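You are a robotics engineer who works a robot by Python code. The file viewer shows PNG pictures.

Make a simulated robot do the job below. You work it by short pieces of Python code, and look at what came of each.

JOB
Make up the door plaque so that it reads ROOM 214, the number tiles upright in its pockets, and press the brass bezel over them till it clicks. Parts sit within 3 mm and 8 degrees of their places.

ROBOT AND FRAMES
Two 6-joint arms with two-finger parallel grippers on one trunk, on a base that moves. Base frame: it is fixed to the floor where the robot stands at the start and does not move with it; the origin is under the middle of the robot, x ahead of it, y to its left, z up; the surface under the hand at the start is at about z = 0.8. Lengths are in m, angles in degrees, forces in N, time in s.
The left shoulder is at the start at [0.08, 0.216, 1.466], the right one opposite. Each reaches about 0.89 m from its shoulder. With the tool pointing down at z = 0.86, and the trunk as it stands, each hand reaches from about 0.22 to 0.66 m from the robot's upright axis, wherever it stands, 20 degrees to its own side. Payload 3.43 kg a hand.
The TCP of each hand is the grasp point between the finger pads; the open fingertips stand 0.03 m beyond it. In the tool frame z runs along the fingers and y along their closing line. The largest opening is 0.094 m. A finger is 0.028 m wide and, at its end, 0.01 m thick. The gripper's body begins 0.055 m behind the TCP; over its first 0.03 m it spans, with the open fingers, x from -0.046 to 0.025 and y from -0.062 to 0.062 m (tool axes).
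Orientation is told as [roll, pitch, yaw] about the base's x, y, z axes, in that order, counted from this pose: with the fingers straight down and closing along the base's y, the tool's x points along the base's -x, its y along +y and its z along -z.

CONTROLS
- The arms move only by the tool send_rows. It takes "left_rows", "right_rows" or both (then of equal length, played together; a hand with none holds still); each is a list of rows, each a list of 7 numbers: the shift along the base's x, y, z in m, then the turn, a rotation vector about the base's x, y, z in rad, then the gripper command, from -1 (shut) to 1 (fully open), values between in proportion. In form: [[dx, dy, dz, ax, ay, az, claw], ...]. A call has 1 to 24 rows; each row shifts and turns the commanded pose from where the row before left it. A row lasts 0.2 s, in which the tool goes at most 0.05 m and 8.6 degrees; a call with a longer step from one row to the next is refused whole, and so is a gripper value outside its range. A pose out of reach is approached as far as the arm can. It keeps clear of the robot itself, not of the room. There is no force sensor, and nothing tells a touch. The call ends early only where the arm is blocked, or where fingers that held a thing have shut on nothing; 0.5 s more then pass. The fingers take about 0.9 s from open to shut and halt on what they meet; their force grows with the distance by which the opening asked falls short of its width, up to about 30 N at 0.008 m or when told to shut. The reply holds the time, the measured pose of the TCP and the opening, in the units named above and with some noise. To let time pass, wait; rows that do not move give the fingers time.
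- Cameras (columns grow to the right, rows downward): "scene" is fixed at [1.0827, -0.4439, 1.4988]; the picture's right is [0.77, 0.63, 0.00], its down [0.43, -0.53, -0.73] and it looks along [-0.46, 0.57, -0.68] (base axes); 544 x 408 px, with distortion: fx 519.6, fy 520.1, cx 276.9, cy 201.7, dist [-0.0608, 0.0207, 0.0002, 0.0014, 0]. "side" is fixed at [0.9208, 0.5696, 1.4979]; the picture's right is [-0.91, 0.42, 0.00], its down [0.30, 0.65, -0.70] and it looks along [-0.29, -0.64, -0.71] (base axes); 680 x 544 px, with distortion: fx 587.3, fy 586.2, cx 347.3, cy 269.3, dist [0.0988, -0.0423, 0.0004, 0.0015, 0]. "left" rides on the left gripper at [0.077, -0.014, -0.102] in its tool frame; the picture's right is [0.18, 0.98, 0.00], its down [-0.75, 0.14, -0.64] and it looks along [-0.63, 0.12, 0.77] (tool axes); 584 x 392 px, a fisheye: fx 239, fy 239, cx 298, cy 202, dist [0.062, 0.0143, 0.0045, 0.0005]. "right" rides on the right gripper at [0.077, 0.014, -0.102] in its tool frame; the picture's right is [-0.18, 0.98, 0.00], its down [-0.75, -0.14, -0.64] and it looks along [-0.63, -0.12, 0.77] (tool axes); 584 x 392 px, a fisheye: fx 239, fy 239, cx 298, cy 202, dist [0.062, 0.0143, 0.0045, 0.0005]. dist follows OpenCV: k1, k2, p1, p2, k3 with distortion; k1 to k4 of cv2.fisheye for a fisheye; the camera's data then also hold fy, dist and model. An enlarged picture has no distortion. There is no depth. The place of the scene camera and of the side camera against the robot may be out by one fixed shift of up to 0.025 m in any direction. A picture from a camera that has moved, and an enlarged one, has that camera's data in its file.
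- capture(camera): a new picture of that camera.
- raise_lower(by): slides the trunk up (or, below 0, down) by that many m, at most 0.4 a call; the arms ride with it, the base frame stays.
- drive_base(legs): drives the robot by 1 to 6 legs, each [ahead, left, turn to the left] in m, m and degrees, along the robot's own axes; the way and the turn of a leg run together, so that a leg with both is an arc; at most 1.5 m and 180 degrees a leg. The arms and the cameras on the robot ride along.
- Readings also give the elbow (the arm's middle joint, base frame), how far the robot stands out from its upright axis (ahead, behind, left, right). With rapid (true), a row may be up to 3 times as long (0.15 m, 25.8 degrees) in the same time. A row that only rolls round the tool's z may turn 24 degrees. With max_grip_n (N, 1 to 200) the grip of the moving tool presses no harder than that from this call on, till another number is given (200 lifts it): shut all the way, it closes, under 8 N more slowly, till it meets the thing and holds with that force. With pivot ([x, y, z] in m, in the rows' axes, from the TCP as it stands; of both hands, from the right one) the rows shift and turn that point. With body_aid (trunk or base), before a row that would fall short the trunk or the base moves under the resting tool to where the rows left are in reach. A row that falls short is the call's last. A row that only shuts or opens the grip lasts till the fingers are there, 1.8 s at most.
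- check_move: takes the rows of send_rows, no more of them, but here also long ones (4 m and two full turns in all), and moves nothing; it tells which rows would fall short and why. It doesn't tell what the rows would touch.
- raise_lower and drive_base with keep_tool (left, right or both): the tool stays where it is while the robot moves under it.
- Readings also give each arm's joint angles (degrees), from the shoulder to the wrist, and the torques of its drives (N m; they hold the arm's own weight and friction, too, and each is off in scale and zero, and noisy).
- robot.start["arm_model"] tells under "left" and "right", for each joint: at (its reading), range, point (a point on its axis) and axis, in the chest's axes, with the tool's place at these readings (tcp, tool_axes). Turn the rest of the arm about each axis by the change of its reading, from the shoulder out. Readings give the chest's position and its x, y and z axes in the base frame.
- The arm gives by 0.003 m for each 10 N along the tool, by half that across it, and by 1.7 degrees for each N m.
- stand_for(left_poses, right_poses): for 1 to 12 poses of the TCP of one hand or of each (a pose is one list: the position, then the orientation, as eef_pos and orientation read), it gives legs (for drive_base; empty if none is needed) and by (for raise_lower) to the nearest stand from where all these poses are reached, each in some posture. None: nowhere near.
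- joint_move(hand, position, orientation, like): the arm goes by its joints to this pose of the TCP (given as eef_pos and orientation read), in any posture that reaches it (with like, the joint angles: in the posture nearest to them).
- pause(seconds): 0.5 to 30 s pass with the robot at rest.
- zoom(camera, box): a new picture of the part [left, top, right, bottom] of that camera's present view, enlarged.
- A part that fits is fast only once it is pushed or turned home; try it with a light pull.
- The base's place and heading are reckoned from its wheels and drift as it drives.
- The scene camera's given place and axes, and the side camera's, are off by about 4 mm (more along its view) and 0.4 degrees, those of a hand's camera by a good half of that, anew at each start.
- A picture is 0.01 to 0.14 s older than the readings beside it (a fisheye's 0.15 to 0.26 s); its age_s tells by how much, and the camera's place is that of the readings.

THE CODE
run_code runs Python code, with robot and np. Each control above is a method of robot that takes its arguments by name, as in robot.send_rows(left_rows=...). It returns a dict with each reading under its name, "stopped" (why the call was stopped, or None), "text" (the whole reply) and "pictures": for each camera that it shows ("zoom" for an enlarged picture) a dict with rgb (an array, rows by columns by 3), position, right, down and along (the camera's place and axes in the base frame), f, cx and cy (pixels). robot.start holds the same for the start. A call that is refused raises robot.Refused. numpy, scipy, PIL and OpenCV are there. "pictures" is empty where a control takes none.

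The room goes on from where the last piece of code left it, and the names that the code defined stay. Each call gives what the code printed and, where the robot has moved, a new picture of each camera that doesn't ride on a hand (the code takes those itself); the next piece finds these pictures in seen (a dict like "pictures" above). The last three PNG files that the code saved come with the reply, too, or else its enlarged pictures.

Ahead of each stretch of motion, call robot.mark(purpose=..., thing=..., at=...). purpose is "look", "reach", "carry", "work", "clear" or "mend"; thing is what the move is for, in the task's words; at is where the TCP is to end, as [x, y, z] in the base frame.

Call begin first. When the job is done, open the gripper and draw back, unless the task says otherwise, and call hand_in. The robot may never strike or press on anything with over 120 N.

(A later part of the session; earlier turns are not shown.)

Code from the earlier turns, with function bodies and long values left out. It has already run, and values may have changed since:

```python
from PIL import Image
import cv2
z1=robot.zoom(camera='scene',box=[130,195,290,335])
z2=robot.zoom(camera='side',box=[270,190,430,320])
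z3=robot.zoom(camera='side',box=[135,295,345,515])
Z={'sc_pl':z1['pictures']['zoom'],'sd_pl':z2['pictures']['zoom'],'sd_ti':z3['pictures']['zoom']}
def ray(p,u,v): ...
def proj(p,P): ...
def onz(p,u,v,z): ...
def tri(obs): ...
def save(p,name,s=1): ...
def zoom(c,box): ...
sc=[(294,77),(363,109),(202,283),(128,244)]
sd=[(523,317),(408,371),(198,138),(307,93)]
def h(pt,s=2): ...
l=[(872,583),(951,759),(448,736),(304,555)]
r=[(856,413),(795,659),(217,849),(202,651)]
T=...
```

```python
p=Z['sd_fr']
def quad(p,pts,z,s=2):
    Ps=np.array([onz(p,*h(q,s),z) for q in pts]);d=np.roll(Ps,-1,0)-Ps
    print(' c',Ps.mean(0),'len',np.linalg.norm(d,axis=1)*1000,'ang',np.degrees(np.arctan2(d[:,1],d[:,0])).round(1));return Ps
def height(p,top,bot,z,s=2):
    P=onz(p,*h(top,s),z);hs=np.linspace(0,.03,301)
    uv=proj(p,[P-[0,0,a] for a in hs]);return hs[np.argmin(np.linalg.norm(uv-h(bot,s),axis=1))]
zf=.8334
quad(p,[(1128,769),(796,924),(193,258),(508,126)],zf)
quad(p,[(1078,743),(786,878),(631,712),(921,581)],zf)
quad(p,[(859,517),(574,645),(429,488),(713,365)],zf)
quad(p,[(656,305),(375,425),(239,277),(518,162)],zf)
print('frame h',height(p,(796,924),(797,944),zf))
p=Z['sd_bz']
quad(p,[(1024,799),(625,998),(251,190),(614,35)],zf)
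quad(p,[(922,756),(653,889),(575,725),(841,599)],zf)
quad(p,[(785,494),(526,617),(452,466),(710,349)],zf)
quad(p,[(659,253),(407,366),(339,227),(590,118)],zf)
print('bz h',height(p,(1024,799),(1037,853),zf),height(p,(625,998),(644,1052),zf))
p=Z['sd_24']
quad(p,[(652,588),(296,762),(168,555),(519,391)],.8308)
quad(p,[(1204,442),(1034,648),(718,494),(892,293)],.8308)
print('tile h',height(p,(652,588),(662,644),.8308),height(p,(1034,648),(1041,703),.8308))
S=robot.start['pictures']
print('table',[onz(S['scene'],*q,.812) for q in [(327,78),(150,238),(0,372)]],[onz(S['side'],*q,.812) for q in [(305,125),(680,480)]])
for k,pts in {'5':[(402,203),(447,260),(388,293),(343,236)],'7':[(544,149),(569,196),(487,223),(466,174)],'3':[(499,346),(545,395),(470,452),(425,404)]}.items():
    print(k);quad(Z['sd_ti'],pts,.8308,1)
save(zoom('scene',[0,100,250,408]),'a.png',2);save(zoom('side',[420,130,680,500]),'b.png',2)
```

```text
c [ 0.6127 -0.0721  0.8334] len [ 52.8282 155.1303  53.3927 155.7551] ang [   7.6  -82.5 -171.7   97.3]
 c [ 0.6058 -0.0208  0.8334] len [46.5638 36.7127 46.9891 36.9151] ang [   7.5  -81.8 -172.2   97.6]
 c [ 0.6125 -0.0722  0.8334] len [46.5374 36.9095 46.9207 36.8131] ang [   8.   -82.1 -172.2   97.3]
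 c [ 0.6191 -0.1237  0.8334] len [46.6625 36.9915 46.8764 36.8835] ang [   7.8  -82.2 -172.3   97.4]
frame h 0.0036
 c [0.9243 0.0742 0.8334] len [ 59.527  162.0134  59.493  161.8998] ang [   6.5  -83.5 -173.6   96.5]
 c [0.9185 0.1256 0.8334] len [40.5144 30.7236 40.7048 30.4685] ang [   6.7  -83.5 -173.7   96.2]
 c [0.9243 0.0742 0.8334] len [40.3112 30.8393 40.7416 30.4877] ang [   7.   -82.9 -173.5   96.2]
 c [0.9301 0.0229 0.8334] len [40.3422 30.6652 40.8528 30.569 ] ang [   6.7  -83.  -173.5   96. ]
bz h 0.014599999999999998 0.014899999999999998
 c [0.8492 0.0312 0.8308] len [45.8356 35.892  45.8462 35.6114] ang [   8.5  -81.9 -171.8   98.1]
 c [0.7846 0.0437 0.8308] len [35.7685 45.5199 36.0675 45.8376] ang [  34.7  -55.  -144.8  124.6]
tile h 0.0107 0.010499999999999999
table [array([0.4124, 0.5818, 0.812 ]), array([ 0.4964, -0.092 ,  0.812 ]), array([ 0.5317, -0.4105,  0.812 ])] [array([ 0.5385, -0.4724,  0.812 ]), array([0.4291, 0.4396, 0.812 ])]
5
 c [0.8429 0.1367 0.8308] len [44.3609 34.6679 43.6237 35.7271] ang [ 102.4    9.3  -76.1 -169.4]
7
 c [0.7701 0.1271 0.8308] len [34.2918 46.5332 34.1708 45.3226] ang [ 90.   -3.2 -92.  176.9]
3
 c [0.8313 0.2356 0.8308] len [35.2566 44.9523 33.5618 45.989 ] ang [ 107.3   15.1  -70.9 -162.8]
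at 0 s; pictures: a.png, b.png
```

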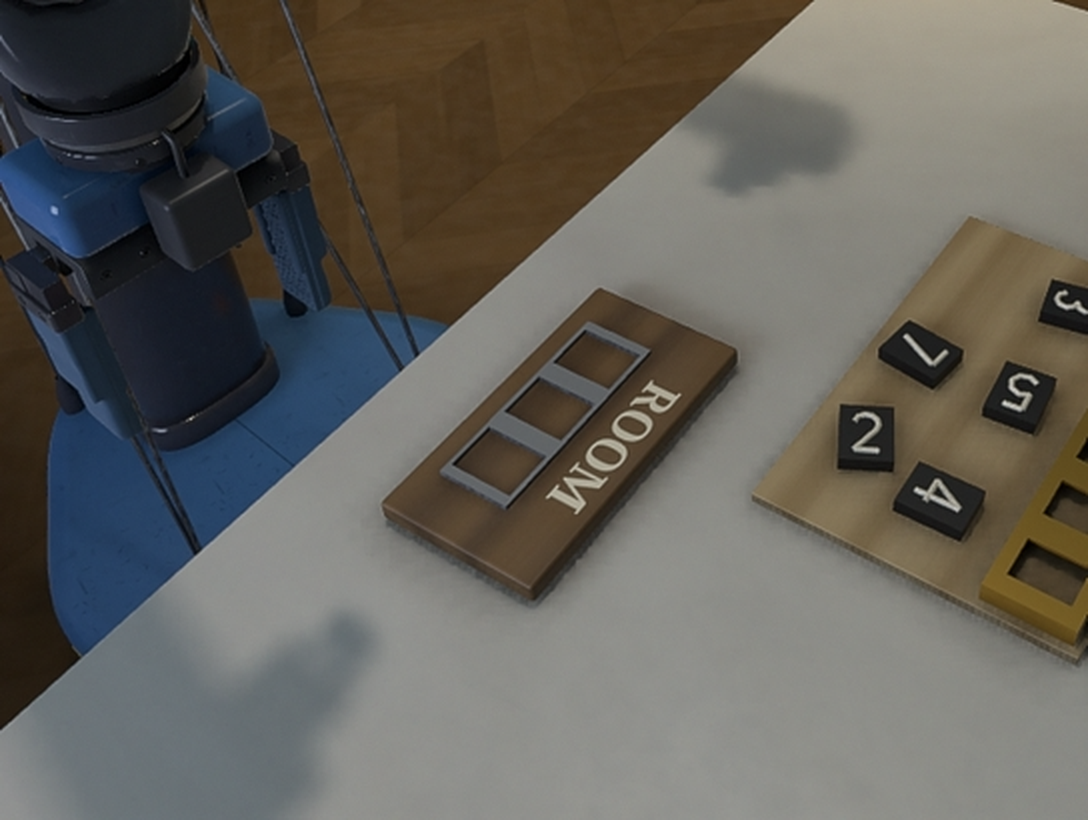

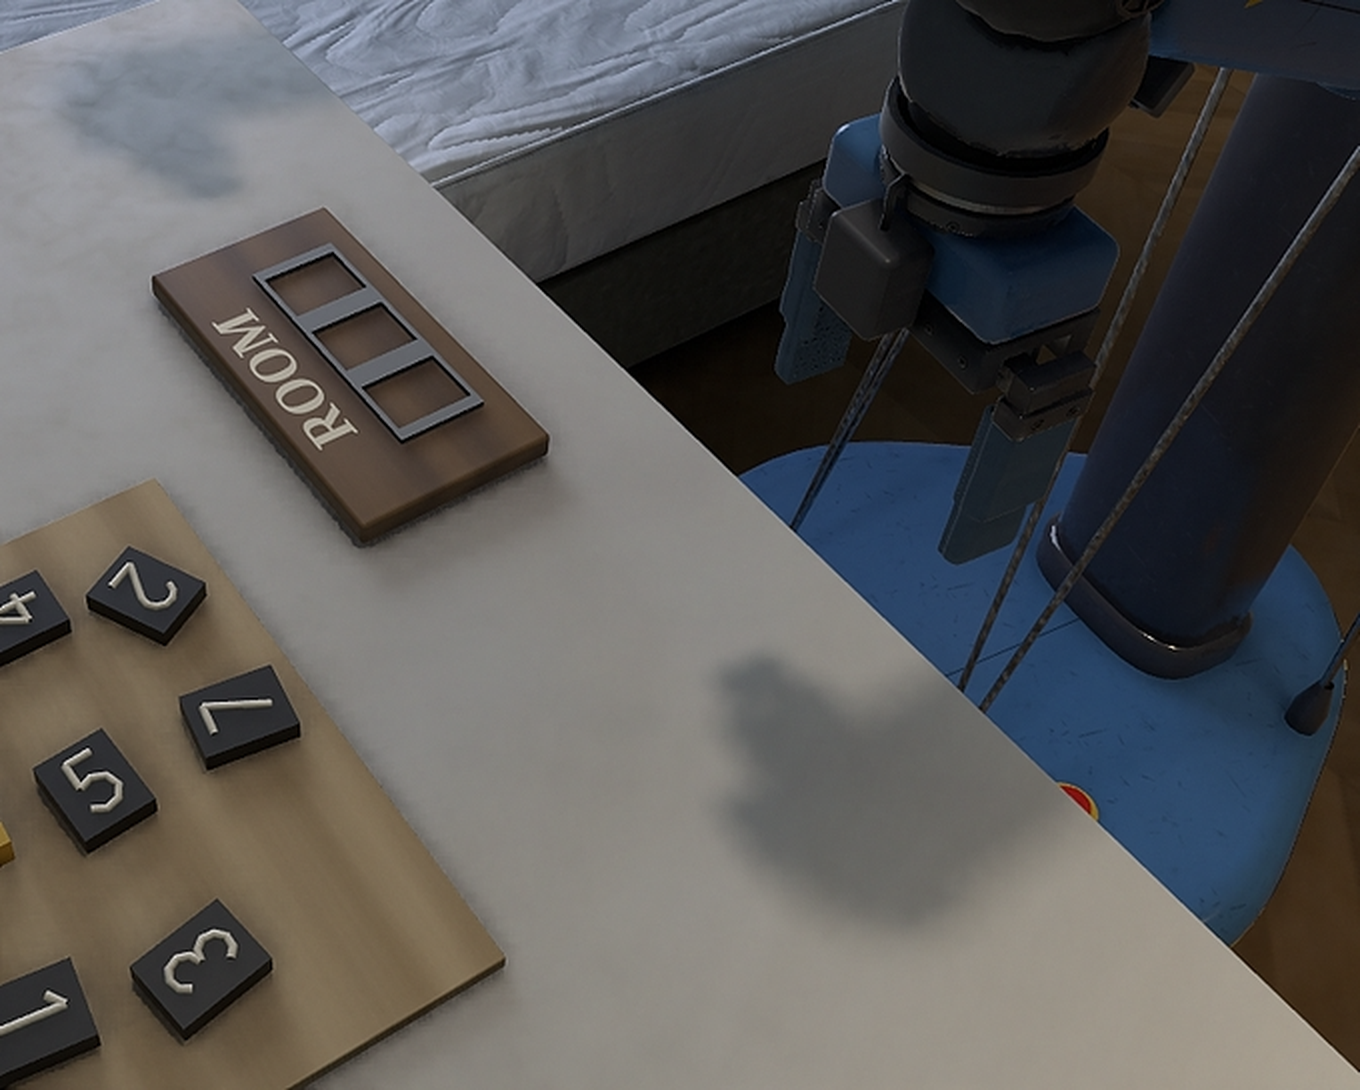

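```python
off=np.array([-.009,.011,-.004])
pk=[np.array(a)+off for a in [(.6058,-.0208,.8334),(.6125,-.0722,.8334),(.6191,-.1237,.8334)]]
t2=np.array([.7846,.0437,.8308])+off;t4=np.array([.8492,.0312,.8308])+off;t1=np.array([.9015,.2288,.8308])+off;bz=np.array([.9243,.0742,.8334])+off
def P(p,dz,yaw): return [float(p[0]),float(p[1]),float(p[2]+dz),0,0,yaw]
Lp=[P(t2,.02,60),P(t1,.02,90),P(t1,.06,90),P(t4,.02,8),P(bz,.02,96),P(bz,.06,96),P(pk[0],.02,-57),P(pk[0],.07,-57),P(pk[1],.07,-82),P(pk[2],.07,8)]
print(robot.stand_for(left_poses=Lp)['text'])
print(robot.stand_for(right_poses=Lp)['text'])
Z['sc_base']=zoom('scene',[0,150,200,360]);Z['sd_base']=zoom('side',[460,220,680,470])
save(Z['sc_base'],'a.png',2);save(Z['sd_base'],'b.png',2)
Z['l_top']=zoom('left',[100,0,400,60]);save(Z['l_top'],'c.png',1.5)
```

```text
legs: [[0.15, 0.075, 0.0], [0.0, 0.0, -60.0]]
by: -0.1
legs: None
by: None
at 0 s; pictures: scene, side, a.png, b.png, c.png
```

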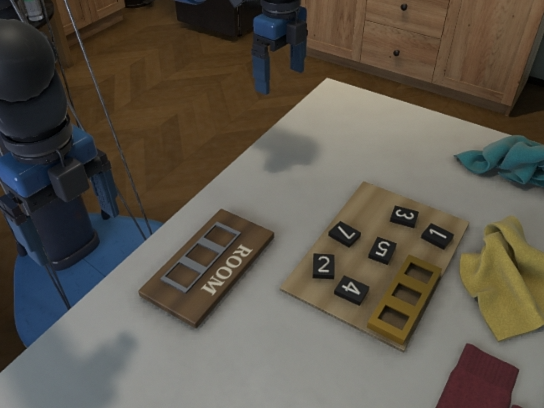

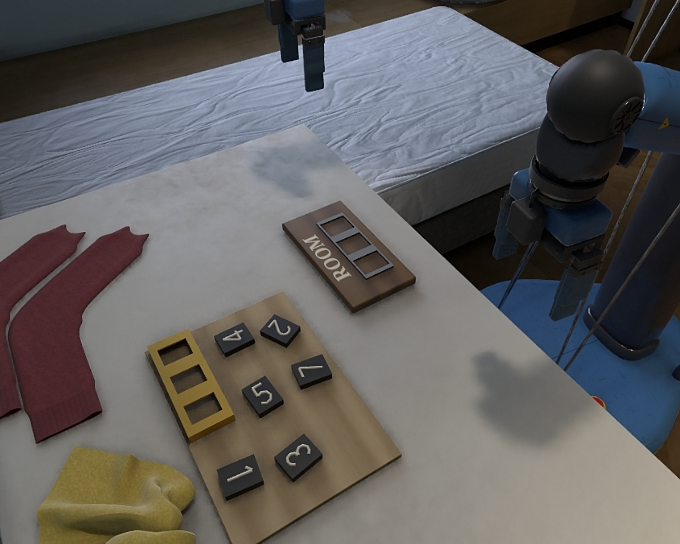

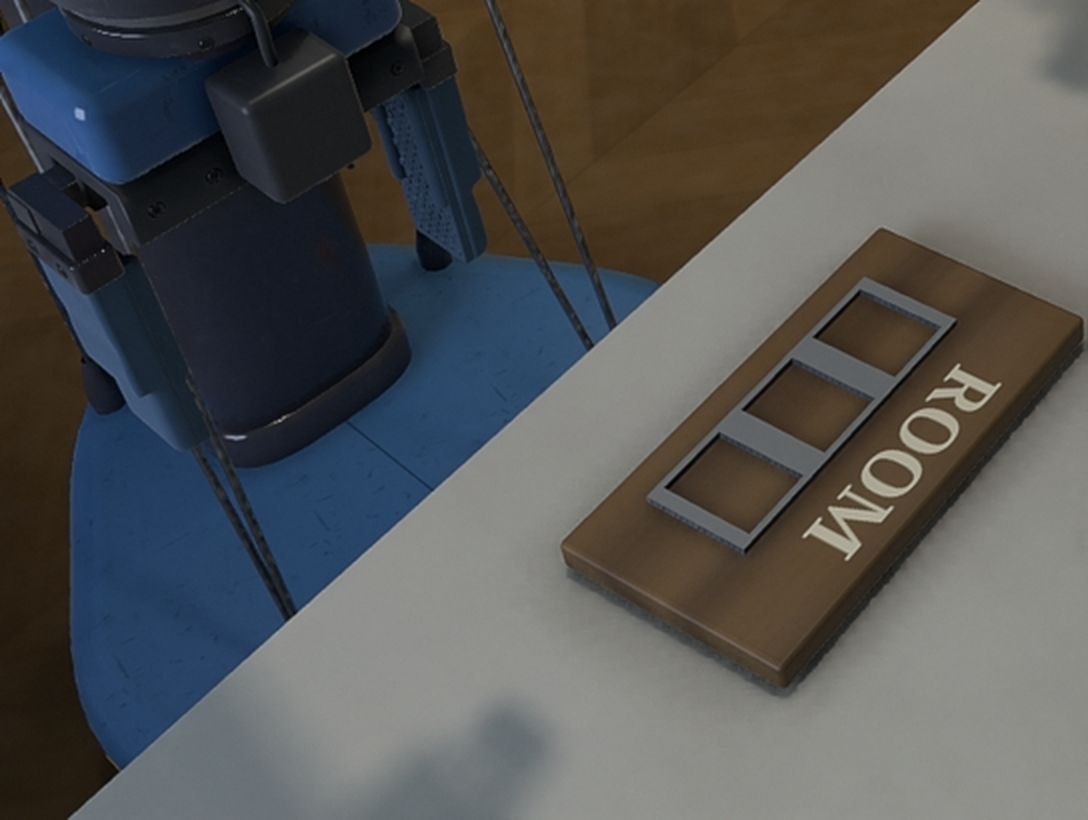

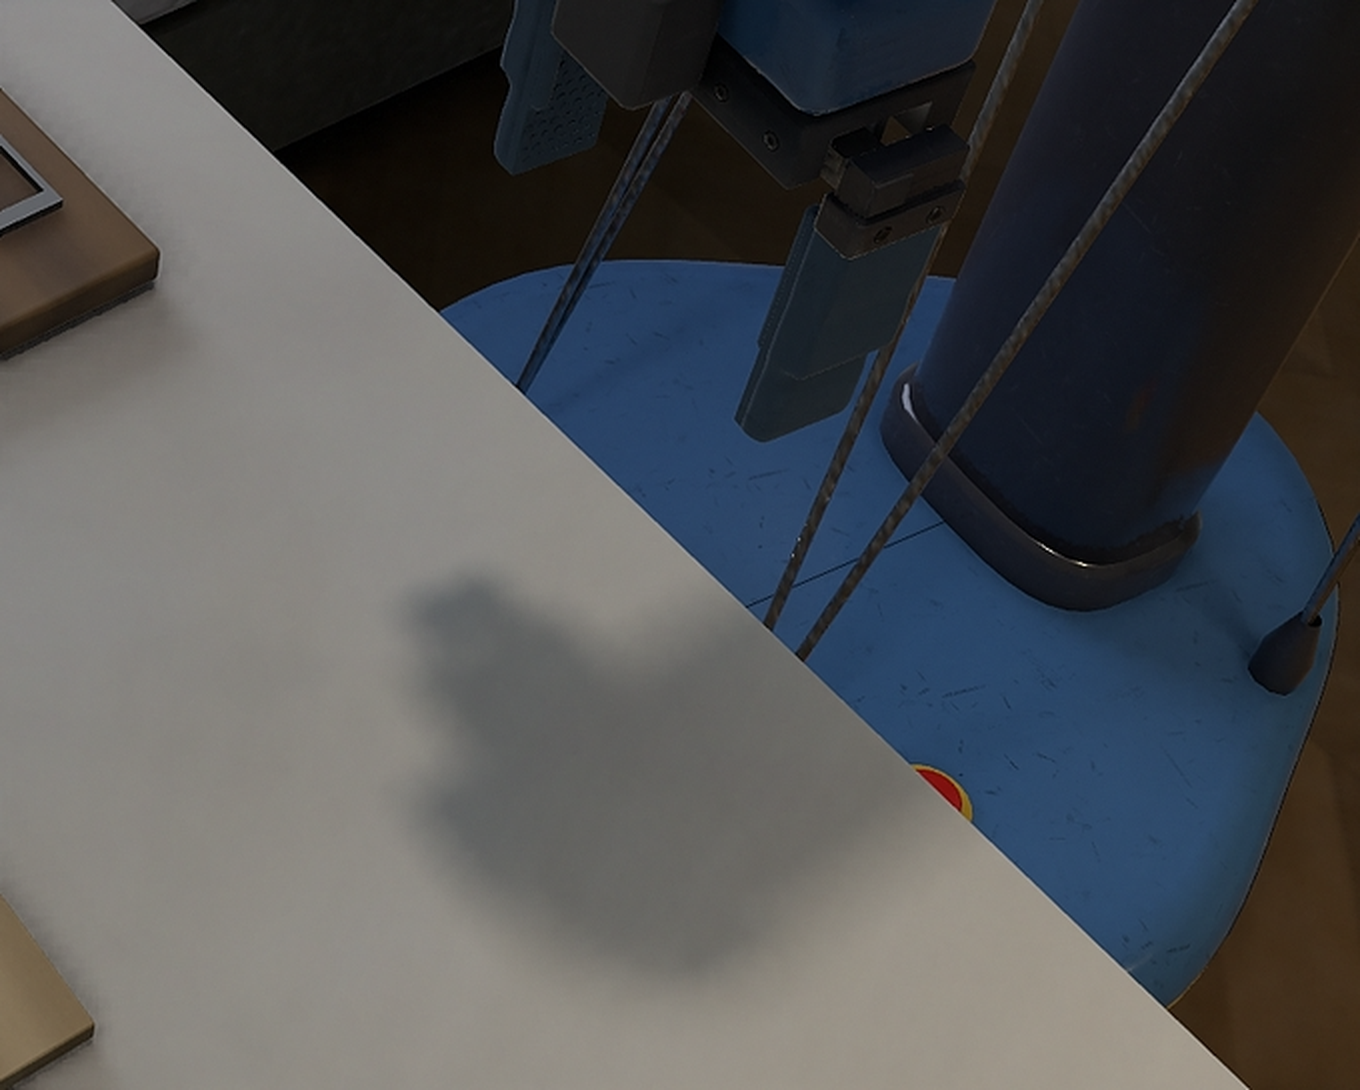

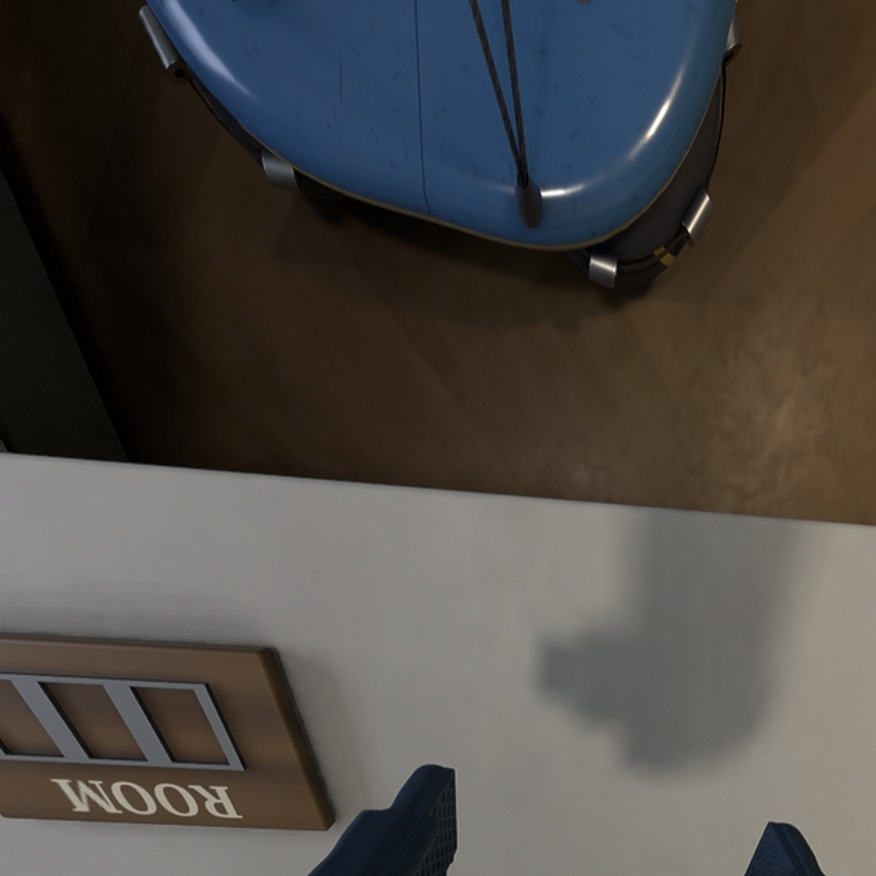

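```python
p=Z['l_top']
for q in [(630,292),(600,283),(428,220),(550,250),(528,205),(700,220),(283,178)]:
    print(q,[onz(p,*h(q,1.5),z) for z in (0.05,0.15,0.3)])
print('seam',tri([(Z['sc_base'],*h((349,423))),(Z['sd_base'],*h((945,523)))]))
print('anchor',tri([(Z['sc_base'],*h((434,258))),(Z['sd_base'],*h((1275,675)))]))
print('edge',[onz(p,*h(q,1.5),.808) for q in [(0,453),(440,490),(875,525)]])
# cable planes
def plane(p,a,b):
    o,d1=ray(p,*a);_,d2=ray(p,*b);n=np.cross(d1,d2);return n/np.linalg.norm(n),o
for sa,sb in [(((613,328),(490,0)),((803,657),(1243,0))),(((589,346),(482,160)),((769,627),(1035,0)))]:
    n1,o1=plane(Z['sc_base'],h(sa[0]),h(sa[1]));n2,o2=plane(Z['sd_base'],h(sb[0]),h(sb[1]))
    for z in (.3,.5,.7,.8,1.): print(np.linalg.solve([n1,n2,[0,0,1]],[n1@o1,n2@o2,z]))
L1,L2=.3643,.3197
def ik(hand,p,base,by):
    bx,byy,hd=base;c,s=np.cos(np.radians(hd)),np.sin(np.radians(hd))
    d=np.array(p[:2])-[bx,byy];x=c*d[0]+s*d[1]-.0796;y=-s*d[0]+c*d[1]-(.2156 if hand=='left' else -.2156)
    r=np.hypot(x,y);z=p[2]+.205-(1.4662+by);D=np.hypot(r,z)
    if D>L1+L2: return 'far %.3f'%D
    a=np.arctan2(r,-z);b=np.arccos((L1**2+D*D-L2**2)/(2*L1*D));u=a-b
    ez=-L1*np.cos(u);er=L1*np.sin(u);f=np.degrees(np.arctan2(r-er,-(z-ez)))
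    return dict(D=round(D,3),j1=round(np.degrees(np.arctan2(y,x))),j2=round(np.degrees(u)-5.85),j4=round(f-np.degrees(u)+12.5),j6=round(-(f+6.6)),elbz=round(ez+1.4662+by,2))
print(ik('left',[.5292,.2493,1.0219],(0,0,0),0),ik('right',[.6098,-.2533,1.0596],(0,0,0),0))
for base,by in [((.22,0,0),-.15),((.22,-.06,0),-.15),((.2,-.05,-10),-.15)]:
    print(base,by)
    for n,q in dict(t2=t2,t1=t1,t4=t4,bz=bz,p0=pk[0],p1=pk[1],p2=pk[2]).items():
        print(' ',n,ik('left',q+[0,0,.02],base,by),ik('left',q+[0,0,.08],base,by),ik('right',q+[0,0,.02],base,by))
```

```text
(630, 292) [array([0.2103, 0.212 , 0.05  ]), array([0.2328, 0.214 , 0.15  ]), array([0.2665, 0.2169, 0.3   ])]
(600, 283) [array([0.2103, 0.1688, 0.05  ]), array([0.2328, 0.1748, 0.15  ]), array([0.2665, 0.1838, 0.3   ])]
(428, 220) [array([ 0.2011, -0.0662,  0.05  ]), array([ 0.2245, -0.0383,  0.15  ]), array([0.2595, 0.0036, 0.3   ])]
(550, 250) [array([0.1953, 0.0968, 0.05  ]), array([0.2192, 0.1095, 0.15  ]), array([0.255 , 0.1286, 0.3   ])]
(528, 205) [array([0.1649, 0.0646, 0.05  ]), array([0.1916, 0.0803, 0.15  ]), array([0.2317, 0.1039, 0.3   ])]
(700, 220) [array([0.1343, 0.2916, 0.05  ]), array([0.1639, 0.2862, 0.15  ]), array([0.2082, 0.278 , 0.3   ])]
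(283, 178) [array([ 0.2027, -0.2488,  0.05  ]), array([ 0.2259, -0.2039,  0.15  ]), array([ 0.2607, -0.1365,  0.3   ])]
seam (array([-0.0489, -0.0121,  0.2844]), [3.3, 3.3])
anchor (array([-0.1472,  0.1477,  0.2845]), [0.1, 0.1])
edge [array([ 0.4841, -0.0623,  0.808 ]), array([0.4587, 0.1462, 0.808 ]), array([0.4311, 0.3676, 0.808 ])]
[0.2243 0.0972 0.3   ]
[0.1826 0.0989 0.5   ]
[0.1409 0.1005 0.7   ]
[0.1201 0.1013 0.8   ]
[0.0783 0.103  1.    ]
[0.2254 0.0962 0.3   ]
[0.1872 0.0697 0.5   ]
[0.1491 0.0433 0.7   ]
[0.13 0.03 0.8 ]
[0.0918 0.0036 1.    ]
{'D': np.float64(0.51), 'j1': 4, 'j2': 18, 'j4': 96, 'j6': -114, 'elbz': np.float64(1.13)} {'D': np.float64(0.568), 'j1': -4, 'j2': 32, 'j4': 80, 'j6': -112, 'elbz': np.float64(1.18)}
(0.22, 0, 0) -0.15
  t2 {'D': np.float64(0.568), 'j1': -19, 'j2': 25, 'j4': 80, 'j6': -105, 'elbz': np.float64(1.0)} {'D': np.float64(0.542), 'j1': -19, 'j2': 27, 'j4': 88, 'j6': -115, 'elbz': np.float64(1.01)} {'D': np.float64(0.608), 'j1': 30, 'j2': 33, 'j4': 67, 'j6': -100, 'elbz': np.float64(1.03)}
  t1 {'D': np.float64(0.65), 'j1': 2, 'j2': 43, 'j4': 49, 'j6': -92, 'elbz': np.float64(1.08)} {'D': np.float64(0.628), 'j1': 2, 'j2': 43, 'j4': 59, 'j6': -103, 'elbz': np.float64(1.08)} far 0.793
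  t4 {'D': np.float64(0.626), 'j1': -18, 'j2': 37, 'j4': 60, 'j6': -97, 'elbz': np.float64(1.05)} {'D': np.float64(0.603), 'j1': -18, 'j2': 38, 'j4': 69, 'j6': -107, 'elbz': np.float64(1.05)} {'D': np.float64(0.655), 'j1': 25, 'j2': 45, 'j4': 46, 'j6': -91, 'elbz': np.float64(1.08)}
  bz {'D': np.float64(0.682), 'j1': -12, 'j2': 57, 'j4': 22, 'j6': -79, 'elbz': np.float64(1.15)} {'D': np.float64(0.661), 'j1': -12, 'j2': 52, 'j4': 42, 'j6': -95, 'elbz': np.float64(1.12)} far 0.734
  p0 {'D': np.float64(0.456), 'j1': -37, 'j2': 5, 'j4': 109, 'j6': -114, 'elbz': np.float64(0.96)} {'D': np.float64(0.424), 'j1': -37, 'j2': 9, 'j4': 116, 'j6': -125, 'elbz': np.float64(0.96)} {'D': np.float64(0.446), 'j1': 35, 'j2': 3, 'j4': 111, 'j6': -114, 'elbz': np.float64(0.96)}
  p1 {'D': np.float64(0.487), 'j1': -42, 'j2': 11, 'j4': 102, 'j6': -112, 'elbz': np.float64(0.97)} {'D': np.float64(0.458), 'j1': -42, 'j2': 14, 'j4': 109, 'j6': -123, 'elbz': np.float64(0.97)} {'D': np.float64(0.43), 'j1': 27, 'j2': 0, 'j4': 115, 'j6': -115, 'elbz': np.float64(0.95)}
  p2 {'D': np.float64(0.522), 'j1': -47, 'j2': 17, 'j4': 93, 'j6': -110, 'elbz': np.float64(0.98)} {'D': np.float64(0.495), 'j1': -47, 'j2': 20, 'j4': 100, 'j6': -120, 'elbz': np.float64(0.99)} {'D': np.float64(0.419), 'j1': 18, 'j2': -2, 'j4': 117, 'j6': -115, 'elbz': np.float64(0.95)}
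(0.22, -0.06, 0) -0.15
  t2 {'D': np.float64(0.554), 'j1': -12, 'j2': 22, 'j4': 85, 'j6': -107, 'elbz': np.float64(1.0)} {'D': np.float64(0.528), 'j1': -12, 'j2': 25, 'j4': 92, 'j6': -117, 'elbz': np.float64(1.0)} {'D': np.float64(0.637), 'j1': 35, 'j2': 40, 'j4': 55, 'j6': -95, 'elbz': np.float64(1.06)}
  t1 {'D': np.float64(0.655), 'j1': 8, 'j2': 45, 'j4': 46, 'j6': -91, 'elbz': np.float64(1.08)} {'D': np.float64(0.633), 'j1': 8, 'j2': 44, 'j4': 57, 'j6': -102, 'elbz': np.float64(1.08)} far 0.829
  t4 {'D': np.float64(0.612), 'j1': -12, 'j2': 34, 'j4': 66, 'j6': -99, 'elbz': np.float64(1.04)} {'D': np.float64(0.589), 'j1': -12, 'j2': 35, 'j4': 74, 'j6': -109, 'elbz': np.float64(1.04)} {'D': np.float64(0.681), 'j1': 30, 'j2': 56, 'j4': 24, 'j6': -80, 'elbz': np.float64(1.14)}
  bz {'D': np.float64(0.673), 'j1': -7, 'j2': 52, 'j4': 33, 'j6': -85, 'elbz': np.float64(1.12)} {'D': np.float64(0.652), 'j1': -7, 'j2': 50, 'j4': 48, 'j6': -97, 'elbz': np.float64(1.11)} far 0.760
  p0 {'D': np.float64(0.429), 'j1': -29, 'j2': 0, 'j4': 115, 'j6': -115, 'elbz': np.float64(0.95)} {'D': np.float64(0.395), 'j1': -29, 'j2': 4, 'j4': 122, 'j6': -126, 'elbz': np.float64(0.96)} {'D': np.float64(0.477), 'j1': 42, 'j2': 9, 'j4': 104, 'j6': -113, 'elbz': np.float64(0.96)}
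  p1 {'D': np.float64(0.456), 'j1': -36, 'j2': 5, 'j4': 109, 'j6': -114, 'elbz': np.float64(0.96)} {'D': np.float64(0.424), 'j1': -36, 'j2': 9, 'j4': 116, 'j6': -125, 'elbz': np.float64(0.96)} {'D': np.float64(0.455), 'j1': 35, 'j2': 5, 'j4': 109, 'j6': -114, 'elbz': np.float64(0.96)}
  p2 {'D': np.float64(0.487), 'j1': -41, 'j2': 11, 'j4': 102, 'j6': -113, 'elbz': np.float64(0.97)} {'D': np.float64(0.457), 'j1': -41, 'j2': 14, 'j4': 109, 'j6': -123, 'elbz': np.float64(0.97)} {'D': np.float64(0.438), 'j1': 28, 'j2': 2, 'j4': 113, 'j6': -115, 'elbz': np.float64(0.95)}
(0.2, -0.05, -10) -0.15
  t2 {'D': np.float64(0.539), 'j1': -2, 'j2': 20, 'j4': 89, 'j6': -108, 'elbz': np.float64(0.99)} {'D': np.float64(0.512), 'j1': -2, 'j2': 22, 'j4': 96, 'j6': -118, 'elbz': np.float64(0.99)} {'D': np.float64(0.682), 'j1': 42, 'j2': 57, 'j4': 21, 'j6': -78, 'elbz': np.float64(1.15)}
  t1 {'D': np.float64(0.641), 'j1': 19, 'j2': 41, 'j4': 53, 'j6': -94, 'elbz': np.float64(1.07)} {'D': np.float64(0.619), 'j1': 19, 'j2': 41, 'j4': 63, 'j6': -104, 'elbz': np.float64(1.07)} far 0.872
  t4 {'D': np.float64(0.597), 'j1': -1, 'j2': 31, 'j4': 71, 'j6': -102, 'elbz': np.float64(1.02)} {'D': np.float64(0.573), 'j1': -1, 'j2': 32, 'j4': 79, 'j6': -111, 'elbz': np.float64(1.03)} far 0.728
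  bz {'D': np.float64(0.657), 'j1': 4, 'j2': 46, 'j4': 45, 'j6': -90, 'elbz': np.float64(1.09)} {'D': np.float64(0.636), 'j1': 4, 'j2': 45, 'j4': 56, 'j6': -101, 'elbz': np.float64(1.09)} far 0.809
  p0 {'D': np.float64(0.415), 'j1': -19, 'j2': -3, 'j4': 118, 'j6': -115, 'elbz': np.float64(0.95)} {'D': np.float64(0.38), 'j1': -19, 'j2': 1, 'j4': 125, 'j6': -127, 'elbz': np.float64(0.95)} {'D': np.float64(0.516), 'j1': 47, 'j2': 16, 'j4': 95, 'j6': -111, 'elbz': np.float64(0.98)}
  p1 {'D': np.float64(0.442), 'j1': -26, 'j2': 2, 'j4': 112, 'j6': -115, 'elbz': np.float64(0.96)} {'D': np.float64(0.409), 'j1': -26, 'j2': 6, 'j4': 119, 'j6': -125, 'elbz': np.float64(0.96)} {'D': np.float64(0.496), 'j1': 41, 'j2': 12, 'j4': 100, 'j6': -112, 'elbz': np.float64(0.97)}
  p2 {'D': np.float64(0.473), 'j1': -32, 'j2': 8, 'j4': 105, 'j6': -113, 'elbz': np.float64(0.96)} {'D': np.float64(0.442), 'j1': -32, 'j2': 12, 'j4': 112, 'j6': -124, 'elbz': np.float64(0.97)} {'D': np.float64(0.481), 'j1': 34, 'j2': 10, 'j4': 103, 'j6': -113, 'elbz': np.float64(0.96)}
at 0 s; pictures: none, as the robot has not moved
```

```python
print('bed',[onz(Z['l_top'],*h(q,1.5),0) for q in [(128,460),(0,160)]])
for base,by in [((.15,-.04,-30),-.10),((.14,-.02,-38),-.09)]:
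    print(base,by)
    for n,q in dict(t2=t2,t1=t1,t4=t4,bz=bz,p0=pk[0],p1=pk[1],p2=pk[2]).items():
        print(' ',n,ik('left',q+[0,0,.018],base,by),ik('left',q+[0,0,.07],base,by))
def zat(c,Pw,mag=6,ref=None):
    p=ref or S[c];H,W=p['rgb'].shape[:2];u,v=proj(p,Pw)[0]
    w=W/mag/2;hh=(H if c in('scene','side') else W)/mag/2
    return zoom(c,[max(0,u-w),max(0,v-hh),min(W,u+w),min(H,v+hh)])
R0={}
for n,q,m in [('fr',pk[1],4.5),('t2',t2,6),('t1',t1,6),('t4',t4,6),('bz',bz,4)]:
    for c in('scene','side'): R0[n,c]=zat(c,q-off,m)
save(R0['t1','side'],'a.png');save(R0['t1','scene'],'b.png');save(R0['bz','scene'],'c.png',2)
```

```text
bed [array([ 0.5366, -0.6071,  0.    ]), array([ 0.2461, -0.6399,  0.    ])]
(0.15, -0.04, -30) -0.1
  t2 {'D': np.float64(0.552), 'j1': 23, 'j2': 16, 'j4': 85, 'j6': -101, 'elbz': np.float64(1.03)} {'D': np.float64(0.524), 'j1': 23, 'j2': 17, 'j4': 93, 'j6': -110, 'elbz': np.float64(1.03)}
  t1 {'D': np.float64(0.662), 'j1': 43, 'j2': 42, 'j4': 42, 'j6': -84, 'elbz': np.float64(1.12)} {'D': np.float64(0.638), 'j1': 43, 'j2': 40, 'j4': 55, 'j6': -95, 'elbz': np.float64(1.11)}
  t4 {'D': np.float64(0.607), 'j1': 23, 'j2': 27, 'j4': 68, 'j6': -95, 'elbz': np.float64(1.06)} {'D': np.float64(0.581), 'j1': 23, 'j2': 28, 'j4': 76, 'j6': -104, 'elbz': np.float64(1.06)}
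  bz {'D': np.float64(0.667), 'j1': 28, 'j2': 44, 'j4': 38, 'j6': -82, 'elbz': np.float64(1.13)} {'D': np.float64(0.645), 'j1': 28, 'j2': 42, 'j4': 52, 'j6': -94, 'elbz': np.float64(1.12)}
  p0 {'D': np.float64(0.43), 'j1': 7, 'j2': -9, 'j4': 115, 'j6': -106, 'elbz': np.float64(1.0)} {'D': np.float64(0.394), 'j1': 7, 'j2': -7, 'j4': 123, 'j6': -115, 'elbz': np.float64(1.0)}
  p1 {'D': np.float64(0.451), 'j1': -1, 'j2': -5, 'j4': 110, 'j6': -106, 'elbz': np.float64(1.0)} {'D': np.float64(0.416), 'j1': -1, 'j2': -3, 'j4': 118, 'j6': -115, 'elbz': np.float64(1.0)}
  p2 {'D': np.float64(0.476), 'j1': -8, 'j2': 1, 'j4': 104, 'j6': -105, 'elbz': np.float64(1.0)} {'D': np.float64(0.444), 'j1': -8, 'j2': 3, 'j4': 112, 'j6': -115, 'elbz': np.float64(1.01)}
(0.14, -0.02, -38) -0.09
  t2 {'D': np.float64(0.55), 'j1': 32, 'j2': 14, 'j4': 86, 'j6': -100, 'elbz': np.float64(1.03)} {'D': np.float64(0.521), 'j1': 32, 'j2': 15, 'j4': 94, 'j6': -109, 'elbz': np.float64(1.04)}
  t1 {'D': np.float64(0.66), 'j1': 52, 'j2': 40, 'j4': 43, 'j6': -83, 'elbz': np.float64(1.12)} {'D': np.float64(0.636), 'j1': 52, 'j2': 39, 'j4': 56, 'j6': -94, 'elbz': np.float64(1.12)}
  t4 {'D': np.float64(0.604), 'j1': 31, 'j2': 25, 'j4': 69, 'j6': -94, 'elbz': np.float64(1.06)} {'D': np.float64(0.577), 'j1': 31, 'j2': 26, 'j4': 77, 'j6': -103, 'elbz': np.float64(1.07)}
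  bz {'D': np.float64(0.664), 'j1': 36, 'j2': 42, 'j4': 40, 'j6': -82, 'elbz': np.float64(1.13)} {'D': np.float64(0.641), 'j1': 36, 'j2': 40, 'j4': 54, 'j6': -93, 'elbz': np.float64(1.12)}
  p0 {'D': np.float64(0.431), 'j1': 15, 'j2': -11, 'j4': 115, 'j6': -104, 'elbz': np.float64(1.01)} {'D': np.float64(0.393), 'j1': 15, 'j2': -9, 'j4': 123, 'j6': -113, 'elbz': np.float64(1.01)}
  p1 {'D': np.float64(0.451), 'j1': 7, 'j2': -6, 'j4': 110, 'j6': -104, 'elbz': np.float64(1.01)} {'D': np.float64(0.415), 'j1': 7, 'j2': -5, 'j4': 118, 'j6': -113, 'elbz': np.float64(1.01)}
  p2 {'D': np.float64(0.475), 'j1': 0, 'j2': -1, 'j4': 105, 'j6': -104, 'elbz': np.float64(1.01)} {'D': np.float64(0.441), 'j1': 0, 'j2': 1, 'j4': 112, 'j6': -113, 'elbz': np.float64(1.01)}
at 0 s; pictures: a.png, b.png, c.png
```

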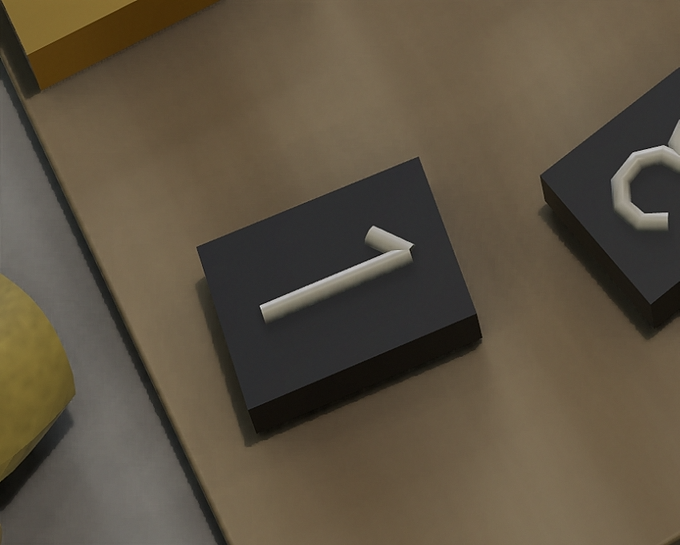

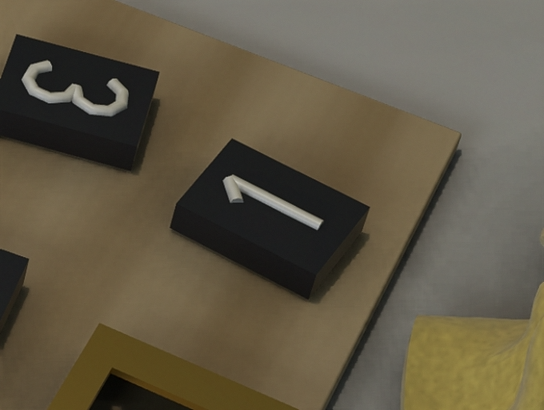

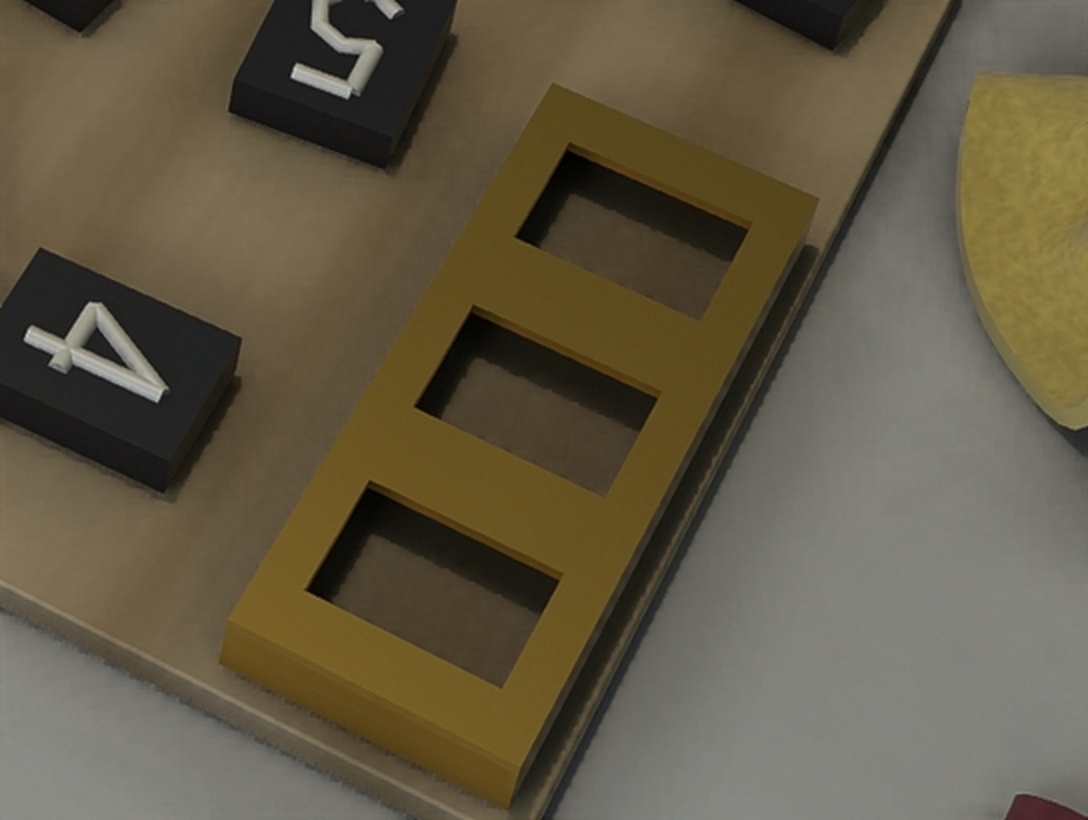

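```python
robot.mark(purpose='reach',thing='number tile 2',at=[.776,.055,.85])
def st(r): print({k:r[k] for k in ['t','stopped','left_eef_pos','left_orientation','left_finger_gap','left_joint angles','left_joint torques','chest position']})
r=robot.drive_base(legs=[[.141,.027,-38]]);print(r['text'])
H={}
H['d']=robot.capture(camera='left');save(H['d']['pictures']['left'],'a.png',2)
```

```text
t: 2.4
left_eef_pos: [0.7026, -0.164, 1.0214]
left_orientation: [0.0, 0.0, -39.4]
left_finger_gap: 0.0939
left_joint angles: [4.1, 17.7, 0.0, 96.2, 0.0, -113.9, -4.1]
left_joint torques: [0.09, 11.19, 0.66, 9.48, -0.06, 0.18, -0.02]
left_elbow: [0.4536, 0.0122, 1.1343]
right_eef_pos: [0.4465, -0.6026, 1.0608]
right_orientation: [-0.1, 0.0, -39.5]
right_finger_gap: 0.094
right_joint angles: [4.1, 32.0, 0.0, 80.5, 0.0, -112.5, -4.1]
right_joint torques: [-0.74, 15.51, -0.54, 7.28, -0.17, 0.16, 0.02]
right_elbow: [0.2278, -0.3941, 1.1794]
trunk travel left (down, up): [-0.797, 0.043]
robot x, y, heading: [0.1363, -0.0212, -39.3]
stands out: [0.655, 0.375, 0.374, 0.378]
chest position: [0.1363, -0.0186, 1.4653]
chest axes: [[0.7719, -0.6357, 0.0007], [0.6357, 0.7719, -0.0005], [-0.0002, 0.0008, 1.0]]
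at 2 s; pictures: scene, side, a.png
```

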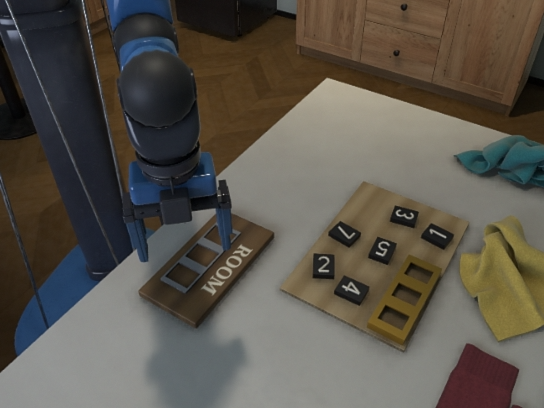

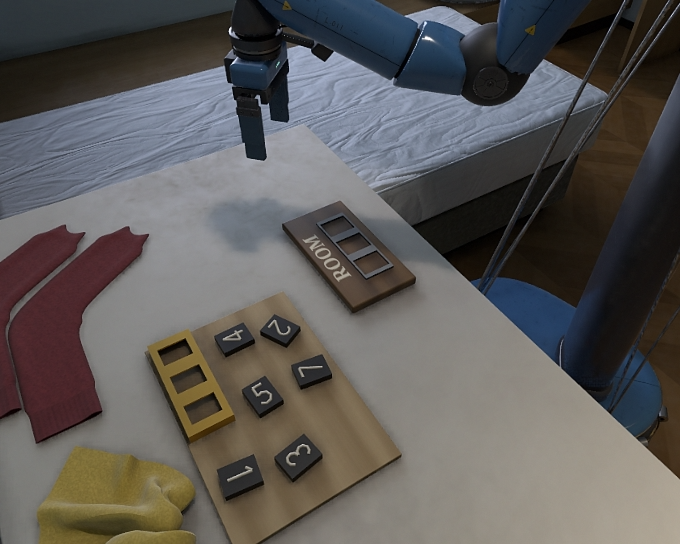

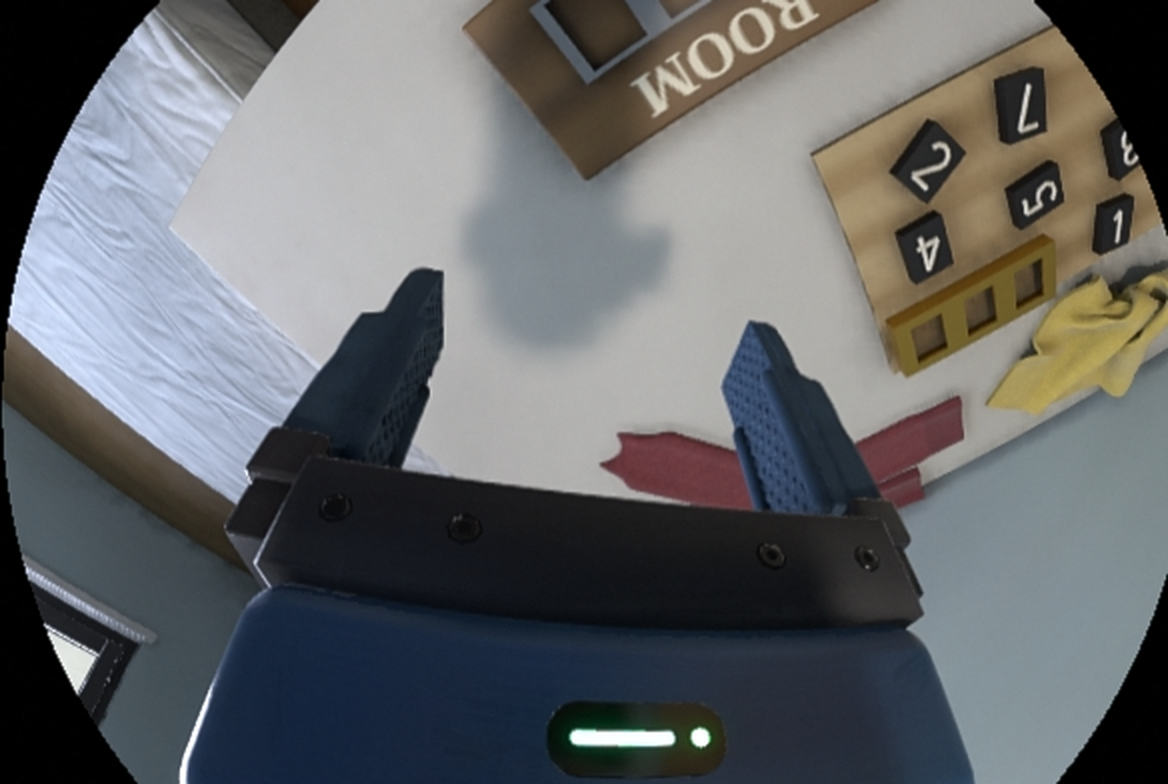

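```python
from scipy.spatial.transform import Rotation as Rot
from scipy.optimize import least_squares
from scipy.ndimage import map_coordinates, gaussian_filter1d
import time
t0=time.time()
for i in range(6):
    r=robot.capture(camera='left');p=r['pictures']['left']
    print(r['left_eef_pos'],r['left_orientation'],p['position'],p['along'],p['right'])
print(time.time()-t0)
LP=p
V={}
V['d']=dict(fr=zoom('left',[240,0,420,60]),ti=zoom('left',[430,45,560,190]))
save(V['d']['fr'],'a.png',1.5);save(V['d']['ti'],'b.png',1.5)
V['fing']=zoom('left',[195,120,395,230]);save(V['fing'],'c.png',2)
for k in V['d'].values(): print(k['position'],k['f'],k['cx'],k['cy'])
```

```text
Traceback (most recent call last):
  File "code10", line 9, in <module>
    print(r['left_eef_pos'],r['left_orientation'],p['position'],p['along'],p['right'])
          ~^^^^^^^^^^^^^^^^
KeyError: 'left_eef_pos'
at 2 s; pictures: none, as the robot has not moved
```

```python
print(r.keys(),r['text'])
t0=time.time()
for i in range(6):
    r=robot.capture(camera='left');p=r['pictures']['left']
    print(p['position'],p['along'],p['right'])
print(time.time()-t0)
LP=p
V={}
V['d']=dict(fr=zoom('left',[240,0,420,60]),ti=zoom('left',[430,45,560,190]))
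save(V['d']['fr'],'a.png',1.5);save(V['d']['ti'],'b.png',1.5)
V['fing']=zoom('left',[195,120,395,230]);save(V['fing'],'c.png',2)
for k in V['d'].values(): print(k['position'],k['f'],k['cx'],k['cy'])
```

```text
dict_keys(['stopped', 'text', 'taken', 'pictures']) taken
[ 0.6329 -0.1266  1.1226] [ 0.5625 -0.3092 -0.7668] [0.482  0.8762 0.0002]
[ 0.6329 -0.1266  1.1226] [ 0.5625 -0.3092 -0.7668] [0.482  0.8762 0.0002]
[ 0.6329 -0.1266  1.1226] [ 0.5625 -0.3092 -0.7668] [0.482  0.8762 0.0002]
[ 0.6329 -0.1266  1.1226] [ 0.5625 -0.3092 -0.7668] [0.482  0.8762 0.0002]
[ 0.6329 -0.1266  1.1226] [ 0.5625 -0.3092 -0.7668] [0.482  0.8762 0.0002]
[ 0.6329 -0.1266  1.1226] [ 0.5625 -0.3092 -0.7668] [0.482  0.8762 0.0002]
2.5521817207336426
[ 0.6329 -0.1266  1.1226] 588.4 179.5 820.6
[ 0.6329 -0.1266  1.1226] 279.4 -15.4 599.1
at 2 s; pictures: a.png, b.png, c.png
```

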